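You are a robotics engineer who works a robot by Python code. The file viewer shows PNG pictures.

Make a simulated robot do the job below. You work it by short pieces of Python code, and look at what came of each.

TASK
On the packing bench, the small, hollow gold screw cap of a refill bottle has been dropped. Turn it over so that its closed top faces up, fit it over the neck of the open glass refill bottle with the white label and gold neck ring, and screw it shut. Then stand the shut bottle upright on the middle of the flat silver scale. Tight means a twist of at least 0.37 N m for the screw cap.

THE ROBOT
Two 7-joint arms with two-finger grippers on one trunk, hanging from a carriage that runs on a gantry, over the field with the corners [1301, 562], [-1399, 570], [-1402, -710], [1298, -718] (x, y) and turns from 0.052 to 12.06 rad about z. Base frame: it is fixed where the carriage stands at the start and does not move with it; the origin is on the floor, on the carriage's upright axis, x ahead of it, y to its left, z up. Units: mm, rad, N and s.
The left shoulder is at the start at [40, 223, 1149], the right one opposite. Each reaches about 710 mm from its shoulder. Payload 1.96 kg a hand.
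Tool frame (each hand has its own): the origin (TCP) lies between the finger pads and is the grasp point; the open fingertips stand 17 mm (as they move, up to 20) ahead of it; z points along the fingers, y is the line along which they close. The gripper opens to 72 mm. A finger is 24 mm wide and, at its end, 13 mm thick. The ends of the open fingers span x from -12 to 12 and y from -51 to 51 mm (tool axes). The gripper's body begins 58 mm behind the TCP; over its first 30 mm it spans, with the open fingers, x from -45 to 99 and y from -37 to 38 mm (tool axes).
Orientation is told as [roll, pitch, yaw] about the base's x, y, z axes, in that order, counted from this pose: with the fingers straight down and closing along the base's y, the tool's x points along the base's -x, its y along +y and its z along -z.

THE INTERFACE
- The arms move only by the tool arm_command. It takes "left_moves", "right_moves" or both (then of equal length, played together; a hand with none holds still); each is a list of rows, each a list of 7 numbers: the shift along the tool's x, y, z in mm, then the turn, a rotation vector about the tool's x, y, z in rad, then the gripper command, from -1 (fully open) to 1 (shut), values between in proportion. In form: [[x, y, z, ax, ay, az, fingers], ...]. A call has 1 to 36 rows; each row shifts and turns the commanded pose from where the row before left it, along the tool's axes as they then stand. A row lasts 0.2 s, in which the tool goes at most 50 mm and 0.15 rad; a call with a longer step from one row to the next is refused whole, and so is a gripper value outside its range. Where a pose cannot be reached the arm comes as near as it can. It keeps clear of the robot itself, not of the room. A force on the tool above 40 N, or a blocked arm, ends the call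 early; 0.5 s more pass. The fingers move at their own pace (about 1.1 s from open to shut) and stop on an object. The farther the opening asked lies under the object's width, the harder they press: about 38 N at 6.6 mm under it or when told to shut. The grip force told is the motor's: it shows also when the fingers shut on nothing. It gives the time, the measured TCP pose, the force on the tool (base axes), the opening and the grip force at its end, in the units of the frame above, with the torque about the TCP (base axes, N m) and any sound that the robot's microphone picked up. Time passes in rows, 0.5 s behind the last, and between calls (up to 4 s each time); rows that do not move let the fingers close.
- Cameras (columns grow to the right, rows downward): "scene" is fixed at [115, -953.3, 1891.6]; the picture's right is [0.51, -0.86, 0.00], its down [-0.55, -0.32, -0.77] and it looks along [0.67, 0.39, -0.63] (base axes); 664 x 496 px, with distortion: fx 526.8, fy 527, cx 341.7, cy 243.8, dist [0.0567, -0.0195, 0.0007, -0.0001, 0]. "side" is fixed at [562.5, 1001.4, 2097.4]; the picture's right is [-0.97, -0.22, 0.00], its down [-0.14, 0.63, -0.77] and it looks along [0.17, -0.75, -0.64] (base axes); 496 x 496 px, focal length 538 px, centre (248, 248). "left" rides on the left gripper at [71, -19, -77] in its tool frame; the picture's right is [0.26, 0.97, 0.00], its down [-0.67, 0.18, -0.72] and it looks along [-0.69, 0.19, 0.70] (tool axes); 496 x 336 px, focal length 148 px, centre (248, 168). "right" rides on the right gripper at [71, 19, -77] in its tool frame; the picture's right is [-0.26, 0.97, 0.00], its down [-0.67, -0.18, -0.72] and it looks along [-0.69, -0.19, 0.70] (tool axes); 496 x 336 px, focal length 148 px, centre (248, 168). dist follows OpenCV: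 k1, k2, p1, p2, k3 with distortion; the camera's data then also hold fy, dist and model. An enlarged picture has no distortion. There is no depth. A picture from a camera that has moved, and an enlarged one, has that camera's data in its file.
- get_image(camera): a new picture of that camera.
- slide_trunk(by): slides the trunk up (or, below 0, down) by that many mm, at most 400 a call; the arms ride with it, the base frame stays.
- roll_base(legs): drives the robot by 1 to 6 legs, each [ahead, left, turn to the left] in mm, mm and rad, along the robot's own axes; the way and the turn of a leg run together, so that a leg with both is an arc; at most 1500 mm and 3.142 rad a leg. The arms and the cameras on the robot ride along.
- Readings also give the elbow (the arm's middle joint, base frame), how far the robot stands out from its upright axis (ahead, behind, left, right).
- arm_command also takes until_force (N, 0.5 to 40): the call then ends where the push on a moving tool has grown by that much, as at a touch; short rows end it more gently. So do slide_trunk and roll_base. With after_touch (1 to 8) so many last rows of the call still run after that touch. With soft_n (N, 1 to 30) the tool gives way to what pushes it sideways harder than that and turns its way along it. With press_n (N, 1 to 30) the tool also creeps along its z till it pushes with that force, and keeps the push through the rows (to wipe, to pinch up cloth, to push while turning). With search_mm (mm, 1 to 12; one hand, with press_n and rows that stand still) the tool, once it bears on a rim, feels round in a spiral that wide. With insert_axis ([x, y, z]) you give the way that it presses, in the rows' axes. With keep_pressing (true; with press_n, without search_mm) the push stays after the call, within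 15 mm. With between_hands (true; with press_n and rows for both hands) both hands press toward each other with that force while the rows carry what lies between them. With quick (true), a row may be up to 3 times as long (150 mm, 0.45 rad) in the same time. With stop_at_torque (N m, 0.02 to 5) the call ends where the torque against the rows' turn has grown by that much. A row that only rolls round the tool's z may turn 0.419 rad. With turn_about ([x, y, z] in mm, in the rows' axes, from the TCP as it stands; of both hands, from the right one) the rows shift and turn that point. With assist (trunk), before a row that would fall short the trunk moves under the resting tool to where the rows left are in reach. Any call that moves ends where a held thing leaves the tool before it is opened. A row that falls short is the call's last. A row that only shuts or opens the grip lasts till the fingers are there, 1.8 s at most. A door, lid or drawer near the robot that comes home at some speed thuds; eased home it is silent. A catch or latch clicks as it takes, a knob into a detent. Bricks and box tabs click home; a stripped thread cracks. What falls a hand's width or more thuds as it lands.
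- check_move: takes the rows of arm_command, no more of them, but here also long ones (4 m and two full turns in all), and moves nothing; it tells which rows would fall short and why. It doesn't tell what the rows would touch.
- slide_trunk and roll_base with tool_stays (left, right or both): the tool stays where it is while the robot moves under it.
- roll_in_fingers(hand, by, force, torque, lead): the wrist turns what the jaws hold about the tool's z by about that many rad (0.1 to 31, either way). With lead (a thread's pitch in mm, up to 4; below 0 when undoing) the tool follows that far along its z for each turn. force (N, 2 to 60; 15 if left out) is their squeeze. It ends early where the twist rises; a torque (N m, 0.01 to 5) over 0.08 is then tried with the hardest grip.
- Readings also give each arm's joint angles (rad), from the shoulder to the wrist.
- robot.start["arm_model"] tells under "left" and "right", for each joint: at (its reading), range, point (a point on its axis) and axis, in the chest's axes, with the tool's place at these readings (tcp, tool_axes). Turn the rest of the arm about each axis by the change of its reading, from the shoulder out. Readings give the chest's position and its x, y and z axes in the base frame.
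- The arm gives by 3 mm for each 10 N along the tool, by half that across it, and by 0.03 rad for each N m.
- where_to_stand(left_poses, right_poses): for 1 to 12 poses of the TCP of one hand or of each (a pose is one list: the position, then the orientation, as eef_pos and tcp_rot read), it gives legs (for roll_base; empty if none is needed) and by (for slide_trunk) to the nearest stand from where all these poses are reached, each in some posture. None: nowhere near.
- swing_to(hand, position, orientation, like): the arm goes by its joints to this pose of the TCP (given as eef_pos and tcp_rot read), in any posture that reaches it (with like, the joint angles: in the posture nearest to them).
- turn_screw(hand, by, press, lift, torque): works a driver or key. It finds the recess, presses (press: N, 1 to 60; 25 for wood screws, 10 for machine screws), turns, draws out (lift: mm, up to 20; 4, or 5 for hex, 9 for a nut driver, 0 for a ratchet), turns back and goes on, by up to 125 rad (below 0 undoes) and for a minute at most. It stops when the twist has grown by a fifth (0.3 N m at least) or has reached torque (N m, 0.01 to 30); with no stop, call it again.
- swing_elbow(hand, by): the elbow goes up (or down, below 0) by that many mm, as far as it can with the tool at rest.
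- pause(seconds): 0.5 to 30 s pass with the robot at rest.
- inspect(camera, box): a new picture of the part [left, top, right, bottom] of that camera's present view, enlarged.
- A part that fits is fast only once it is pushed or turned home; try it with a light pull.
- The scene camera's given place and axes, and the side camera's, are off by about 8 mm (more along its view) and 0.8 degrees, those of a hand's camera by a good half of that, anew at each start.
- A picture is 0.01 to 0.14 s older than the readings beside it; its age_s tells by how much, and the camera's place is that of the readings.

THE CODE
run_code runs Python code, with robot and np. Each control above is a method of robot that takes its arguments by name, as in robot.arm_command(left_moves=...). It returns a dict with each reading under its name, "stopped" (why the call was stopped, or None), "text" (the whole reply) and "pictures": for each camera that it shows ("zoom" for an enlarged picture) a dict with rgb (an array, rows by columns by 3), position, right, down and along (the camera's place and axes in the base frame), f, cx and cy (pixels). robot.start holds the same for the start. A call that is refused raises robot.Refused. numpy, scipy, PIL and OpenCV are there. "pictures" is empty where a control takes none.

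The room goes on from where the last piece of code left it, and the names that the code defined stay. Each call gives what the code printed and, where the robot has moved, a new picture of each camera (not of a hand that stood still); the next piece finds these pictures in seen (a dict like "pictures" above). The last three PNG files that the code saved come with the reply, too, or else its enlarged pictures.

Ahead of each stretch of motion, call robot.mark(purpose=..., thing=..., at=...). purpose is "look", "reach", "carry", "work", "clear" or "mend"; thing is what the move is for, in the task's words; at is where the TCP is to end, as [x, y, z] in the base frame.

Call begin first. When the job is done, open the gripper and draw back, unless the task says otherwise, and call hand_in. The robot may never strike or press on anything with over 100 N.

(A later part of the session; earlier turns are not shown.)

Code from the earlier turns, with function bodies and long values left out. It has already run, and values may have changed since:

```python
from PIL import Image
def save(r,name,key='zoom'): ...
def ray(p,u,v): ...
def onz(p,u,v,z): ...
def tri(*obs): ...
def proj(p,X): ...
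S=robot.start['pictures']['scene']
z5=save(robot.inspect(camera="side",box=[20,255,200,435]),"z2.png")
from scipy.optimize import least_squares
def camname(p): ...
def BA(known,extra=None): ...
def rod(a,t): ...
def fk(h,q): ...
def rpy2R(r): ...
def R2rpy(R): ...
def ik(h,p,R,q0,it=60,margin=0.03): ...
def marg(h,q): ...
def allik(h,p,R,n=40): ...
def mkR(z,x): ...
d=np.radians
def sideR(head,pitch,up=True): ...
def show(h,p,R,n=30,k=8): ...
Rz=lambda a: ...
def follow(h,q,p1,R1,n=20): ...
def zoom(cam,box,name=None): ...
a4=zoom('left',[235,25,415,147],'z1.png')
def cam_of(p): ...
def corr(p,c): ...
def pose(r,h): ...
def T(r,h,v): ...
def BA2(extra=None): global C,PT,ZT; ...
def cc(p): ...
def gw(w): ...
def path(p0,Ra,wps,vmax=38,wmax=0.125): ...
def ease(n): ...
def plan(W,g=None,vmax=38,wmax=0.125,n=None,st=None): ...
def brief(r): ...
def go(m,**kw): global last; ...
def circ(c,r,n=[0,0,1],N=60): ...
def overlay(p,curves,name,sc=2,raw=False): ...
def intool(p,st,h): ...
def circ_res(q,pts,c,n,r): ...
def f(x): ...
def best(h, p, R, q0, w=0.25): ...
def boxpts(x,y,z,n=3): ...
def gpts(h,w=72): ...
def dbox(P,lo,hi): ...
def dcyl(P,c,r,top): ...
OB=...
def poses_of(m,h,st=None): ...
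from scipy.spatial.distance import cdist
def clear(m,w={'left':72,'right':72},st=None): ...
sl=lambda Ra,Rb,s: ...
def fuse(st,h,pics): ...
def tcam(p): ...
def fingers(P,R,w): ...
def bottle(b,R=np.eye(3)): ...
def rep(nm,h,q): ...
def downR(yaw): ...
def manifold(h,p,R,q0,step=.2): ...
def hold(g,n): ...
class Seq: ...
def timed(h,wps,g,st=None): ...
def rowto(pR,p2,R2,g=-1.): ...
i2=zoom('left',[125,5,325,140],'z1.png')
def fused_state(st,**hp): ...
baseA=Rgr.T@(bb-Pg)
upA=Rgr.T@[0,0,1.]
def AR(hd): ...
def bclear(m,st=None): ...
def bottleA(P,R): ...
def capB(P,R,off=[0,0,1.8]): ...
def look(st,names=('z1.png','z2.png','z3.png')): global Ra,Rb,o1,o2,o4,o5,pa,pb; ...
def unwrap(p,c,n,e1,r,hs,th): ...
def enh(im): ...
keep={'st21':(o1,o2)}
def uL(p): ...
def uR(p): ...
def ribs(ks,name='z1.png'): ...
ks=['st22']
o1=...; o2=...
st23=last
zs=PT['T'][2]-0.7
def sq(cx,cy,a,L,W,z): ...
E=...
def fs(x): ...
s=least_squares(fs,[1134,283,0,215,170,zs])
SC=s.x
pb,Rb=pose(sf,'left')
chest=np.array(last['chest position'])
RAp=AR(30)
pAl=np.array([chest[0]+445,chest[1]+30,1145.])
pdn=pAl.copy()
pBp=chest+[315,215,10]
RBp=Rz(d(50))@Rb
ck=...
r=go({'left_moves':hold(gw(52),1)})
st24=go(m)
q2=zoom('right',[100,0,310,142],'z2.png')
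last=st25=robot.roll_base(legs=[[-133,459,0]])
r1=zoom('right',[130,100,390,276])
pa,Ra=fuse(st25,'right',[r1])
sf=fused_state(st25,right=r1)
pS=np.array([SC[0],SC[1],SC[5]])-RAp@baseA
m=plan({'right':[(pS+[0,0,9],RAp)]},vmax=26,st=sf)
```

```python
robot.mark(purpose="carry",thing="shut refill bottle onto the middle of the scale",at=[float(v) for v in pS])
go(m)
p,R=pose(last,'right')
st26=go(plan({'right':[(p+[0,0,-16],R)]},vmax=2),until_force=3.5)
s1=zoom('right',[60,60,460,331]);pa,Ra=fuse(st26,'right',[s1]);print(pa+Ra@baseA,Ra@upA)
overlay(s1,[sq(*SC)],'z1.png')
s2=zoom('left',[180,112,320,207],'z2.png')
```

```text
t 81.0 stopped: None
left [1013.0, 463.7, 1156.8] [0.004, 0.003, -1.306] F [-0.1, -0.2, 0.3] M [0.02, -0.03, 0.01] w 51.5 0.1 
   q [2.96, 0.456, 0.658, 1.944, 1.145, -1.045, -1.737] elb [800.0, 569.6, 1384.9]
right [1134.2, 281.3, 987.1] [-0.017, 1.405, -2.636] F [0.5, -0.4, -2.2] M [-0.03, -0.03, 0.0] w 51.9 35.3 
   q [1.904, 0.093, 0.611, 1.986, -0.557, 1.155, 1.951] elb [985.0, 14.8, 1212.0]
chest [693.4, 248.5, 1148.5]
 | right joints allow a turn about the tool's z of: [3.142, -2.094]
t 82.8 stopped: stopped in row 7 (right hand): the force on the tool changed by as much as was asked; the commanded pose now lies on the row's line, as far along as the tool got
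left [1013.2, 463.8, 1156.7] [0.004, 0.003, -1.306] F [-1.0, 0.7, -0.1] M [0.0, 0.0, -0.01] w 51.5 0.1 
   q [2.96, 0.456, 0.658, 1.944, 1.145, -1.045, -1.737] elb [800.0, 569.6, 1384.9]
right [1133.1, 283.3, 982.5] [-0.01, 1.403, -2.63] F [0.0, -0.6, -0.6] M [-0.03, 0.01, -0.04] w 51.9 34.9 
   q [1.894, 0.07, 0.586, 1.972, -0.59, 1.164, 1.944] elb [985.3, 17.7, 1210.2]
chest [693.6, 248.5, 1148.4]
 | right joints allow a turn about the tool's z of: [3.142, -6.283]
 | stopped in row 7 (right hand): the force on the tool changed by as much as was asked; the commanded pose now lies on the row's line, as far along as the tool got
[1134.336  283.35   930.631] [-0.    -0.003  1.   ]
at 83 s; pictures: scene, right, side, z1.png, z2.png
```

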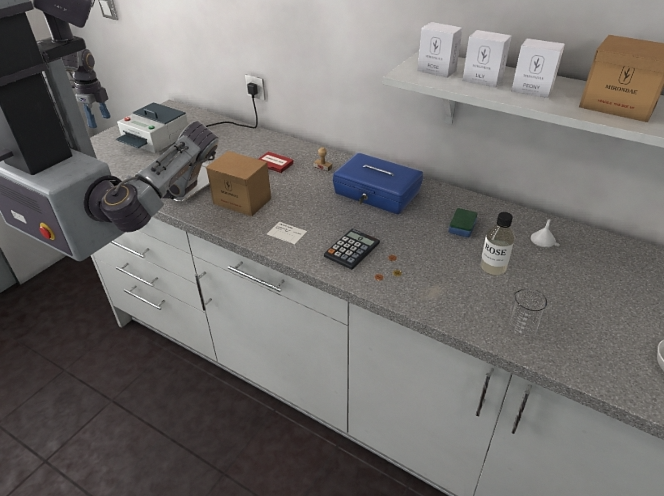

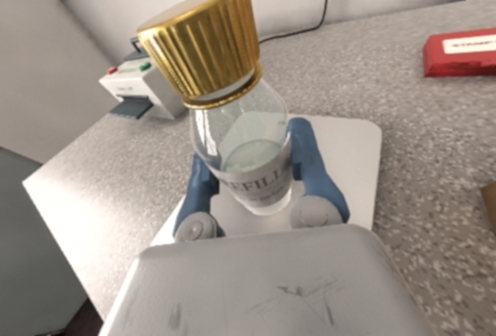

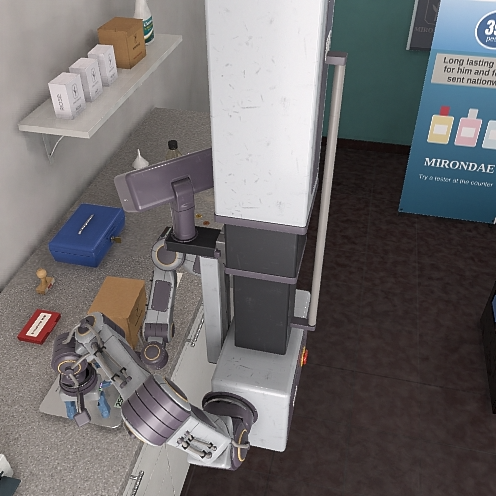

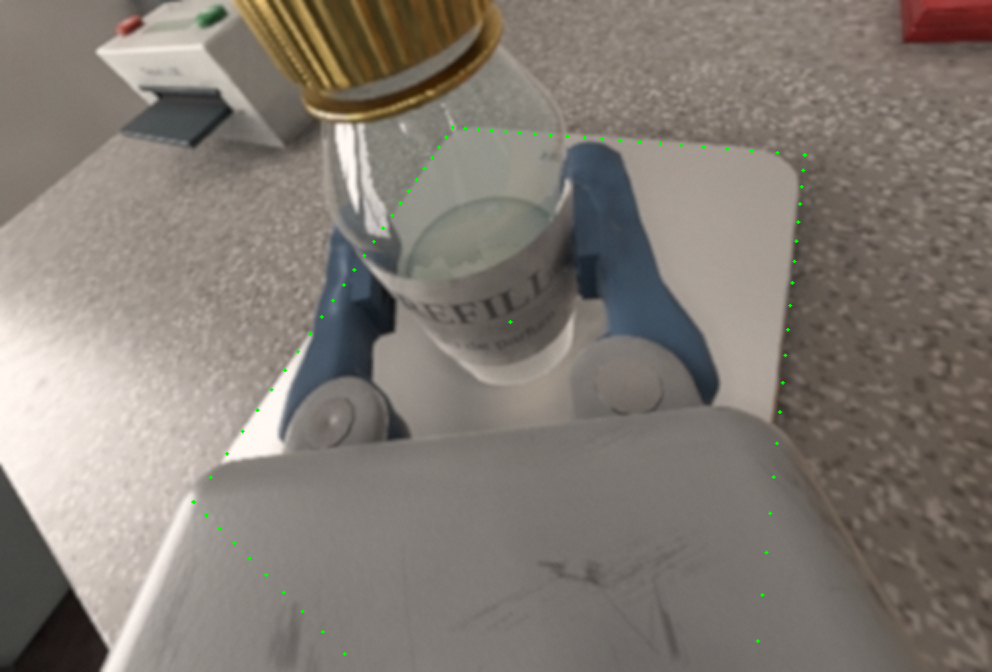

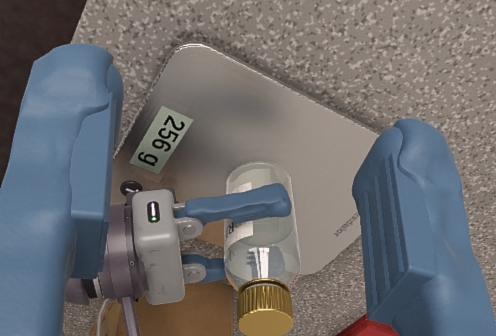

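```python
sf=fused_state(st26,right=s1)
pe=pa-85*Ra[:,2]+[0,-35,95]
m=plan({'right':[(pa-55*Ra[:,2]+[0,0,8],Ra),(pe,Rz(d(12))@Ra)]},g={'right':-1.},vmax=20,st=sf)
clear(m,{'left':52,'right':72},sf)
Bp=np.vstack([np.array(circ(pa+Ra@baseA+[0,0,z],26,N=40)) for z in range(0,126,5)])
print([round(cdist(Bp,gpts('right',72)@R.T+p).min()) for p,R in poses_of(m,'right',sf)])
ck=robot.check_move(**m)['text'];print(ck);assert 'every row' in ck
robot.mark(purpose="clear",thing="shut refill bottle",at=[float(v) for v in pe])
r=go({'right_moves':hold(-1,1)});assert r['right_grip_width']>66
st27=go(m)
t1=zoom('left',[180,112,320,207],'z2.png');t2=zoom('right',[110,50,370,226]);fuse(st27,'right',[t2]);fuse(st27,'left',[t1])
overlay(t2,[sq(*SC[:5],930)]+bottle(np.array([SC[0],SC[1],930])),'z1.png')
now=robot.get_image(camera='scene')['pictures']['scene']['rgb']
Image.fromarray(np.clip(np.abs(now.astype(int)-S['rgb'].astype(int))*3,0,255).astype('u1')).save('z3.png')
```

```text
right carton [67, 69, 63, 59, 53, 47, 42, 36, 32, 37, 41]
right table [34, 37, 42, 49, 58, 70, 84, 100, 119, 134, 142]
right scale [14, 17, 23, 30, 39, 52, 66, 84, 105, 121, 129]
hands [204, 202, 201, 200, 200, 199, 197, 195, 195, 196, 197]
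[4, 9, 13, 22, 28, 35, 43, 50, 59, 65, 69]
every row is in reach
t 83.7 stopped: None
left [1013.1, 463.8, 1156.8] [0.004, 0.003, -1.306] F [-0.9, -0.5, 0.3] M [0.0, 0.0, -0.02] w 51.5 0.0 
   q [2.96, 0.456, 0.658, 1.944, 1.145, -1.045, -1.737] elb [800.0, 569.6, 1384.9]
right [1133.1, 283.3, 982.4] [-0.013, 1.405, -2.633] F [0.3, 0.0, 0.9] M [0.01, 0.01, 0.0] w 72.2 0.1 
   q [1.894, 0.068, 0.585, 1.97, -0.592, 1.164, 1.946] elb [985.3, 17.7, 1210.2]
chest [693.5, 248.5, 1148.5]
 | left_mean force: [0.29, -0.11, 0.0]
 | right_mean force: [0.15, 0.05, 0.1]
 | right joints allow a turn about the tool's z of: [3.142, -6.283]
t 87.0 stopped: None
left [1013.1, 463.7, 1156.7] [0.004, 0.003, -1.306] F [-1.0, 0.0, -0.1] M [0.03, 0.05, 0.01] w 51.5 0.0 
   q [2.96, 0.456, 0.66, 1.944, 1.145, -1.045, -1.737] elb [800.0, 569.6, 1384.9]
right [1062.5, 205.6, 1089.9] [-0.024, 1.397, -2.432] F [-0.5, -0.1, 0.2] M [-0.01, 0.01, -0.01] w 72.2 0.1 
   q [2.501, -0.103, -0.07, 2.51, -1.443, 0.819, 1.758] elb [911.1, 49.6, 1339.6]
chest [693.4, 248.5, 1148.5]
 | right joints allow a turn about the tool's z of: [1.222, -4.712]
at 87 s; pictures: scene, right, side, z2.png, z1.png, z3.png
```

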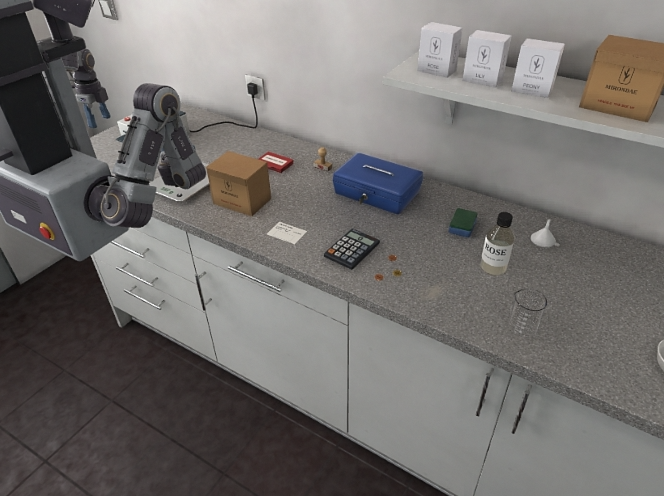

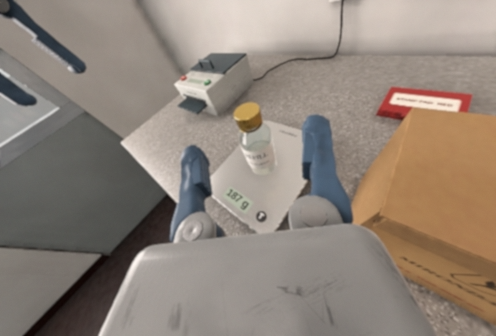

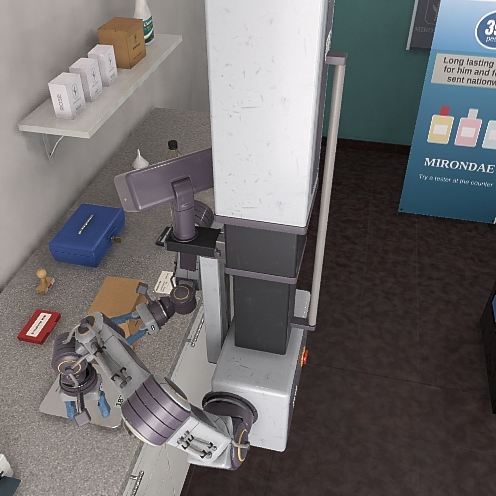

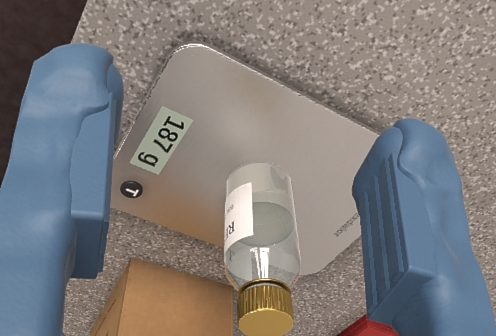

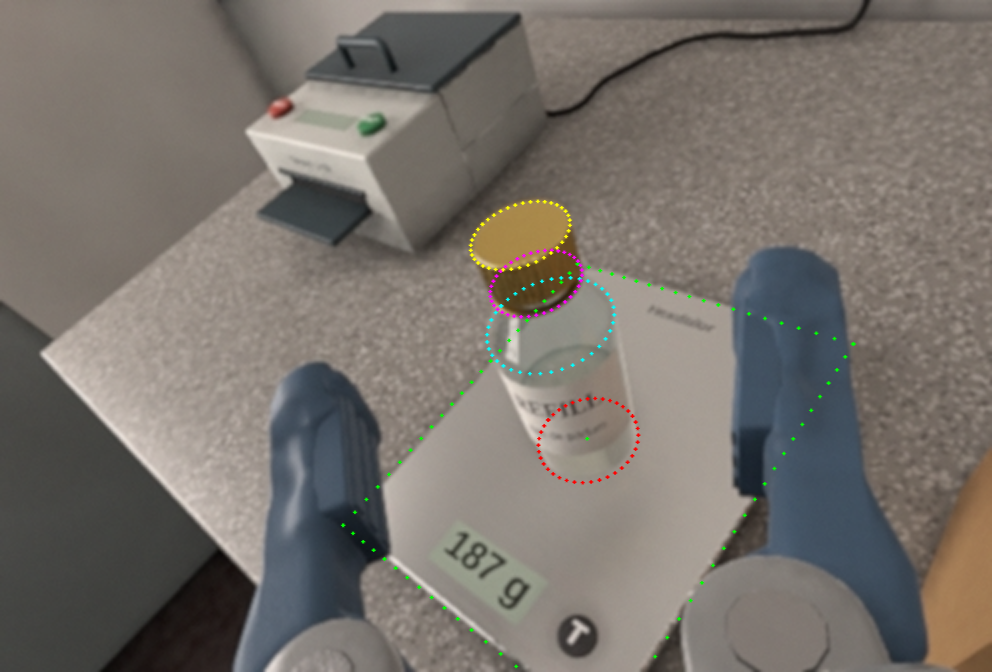

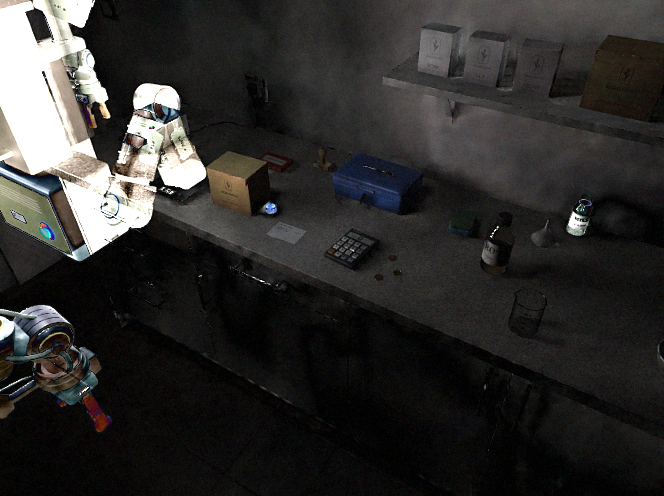

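Request:
hand_in()

```text
Handed in.
```

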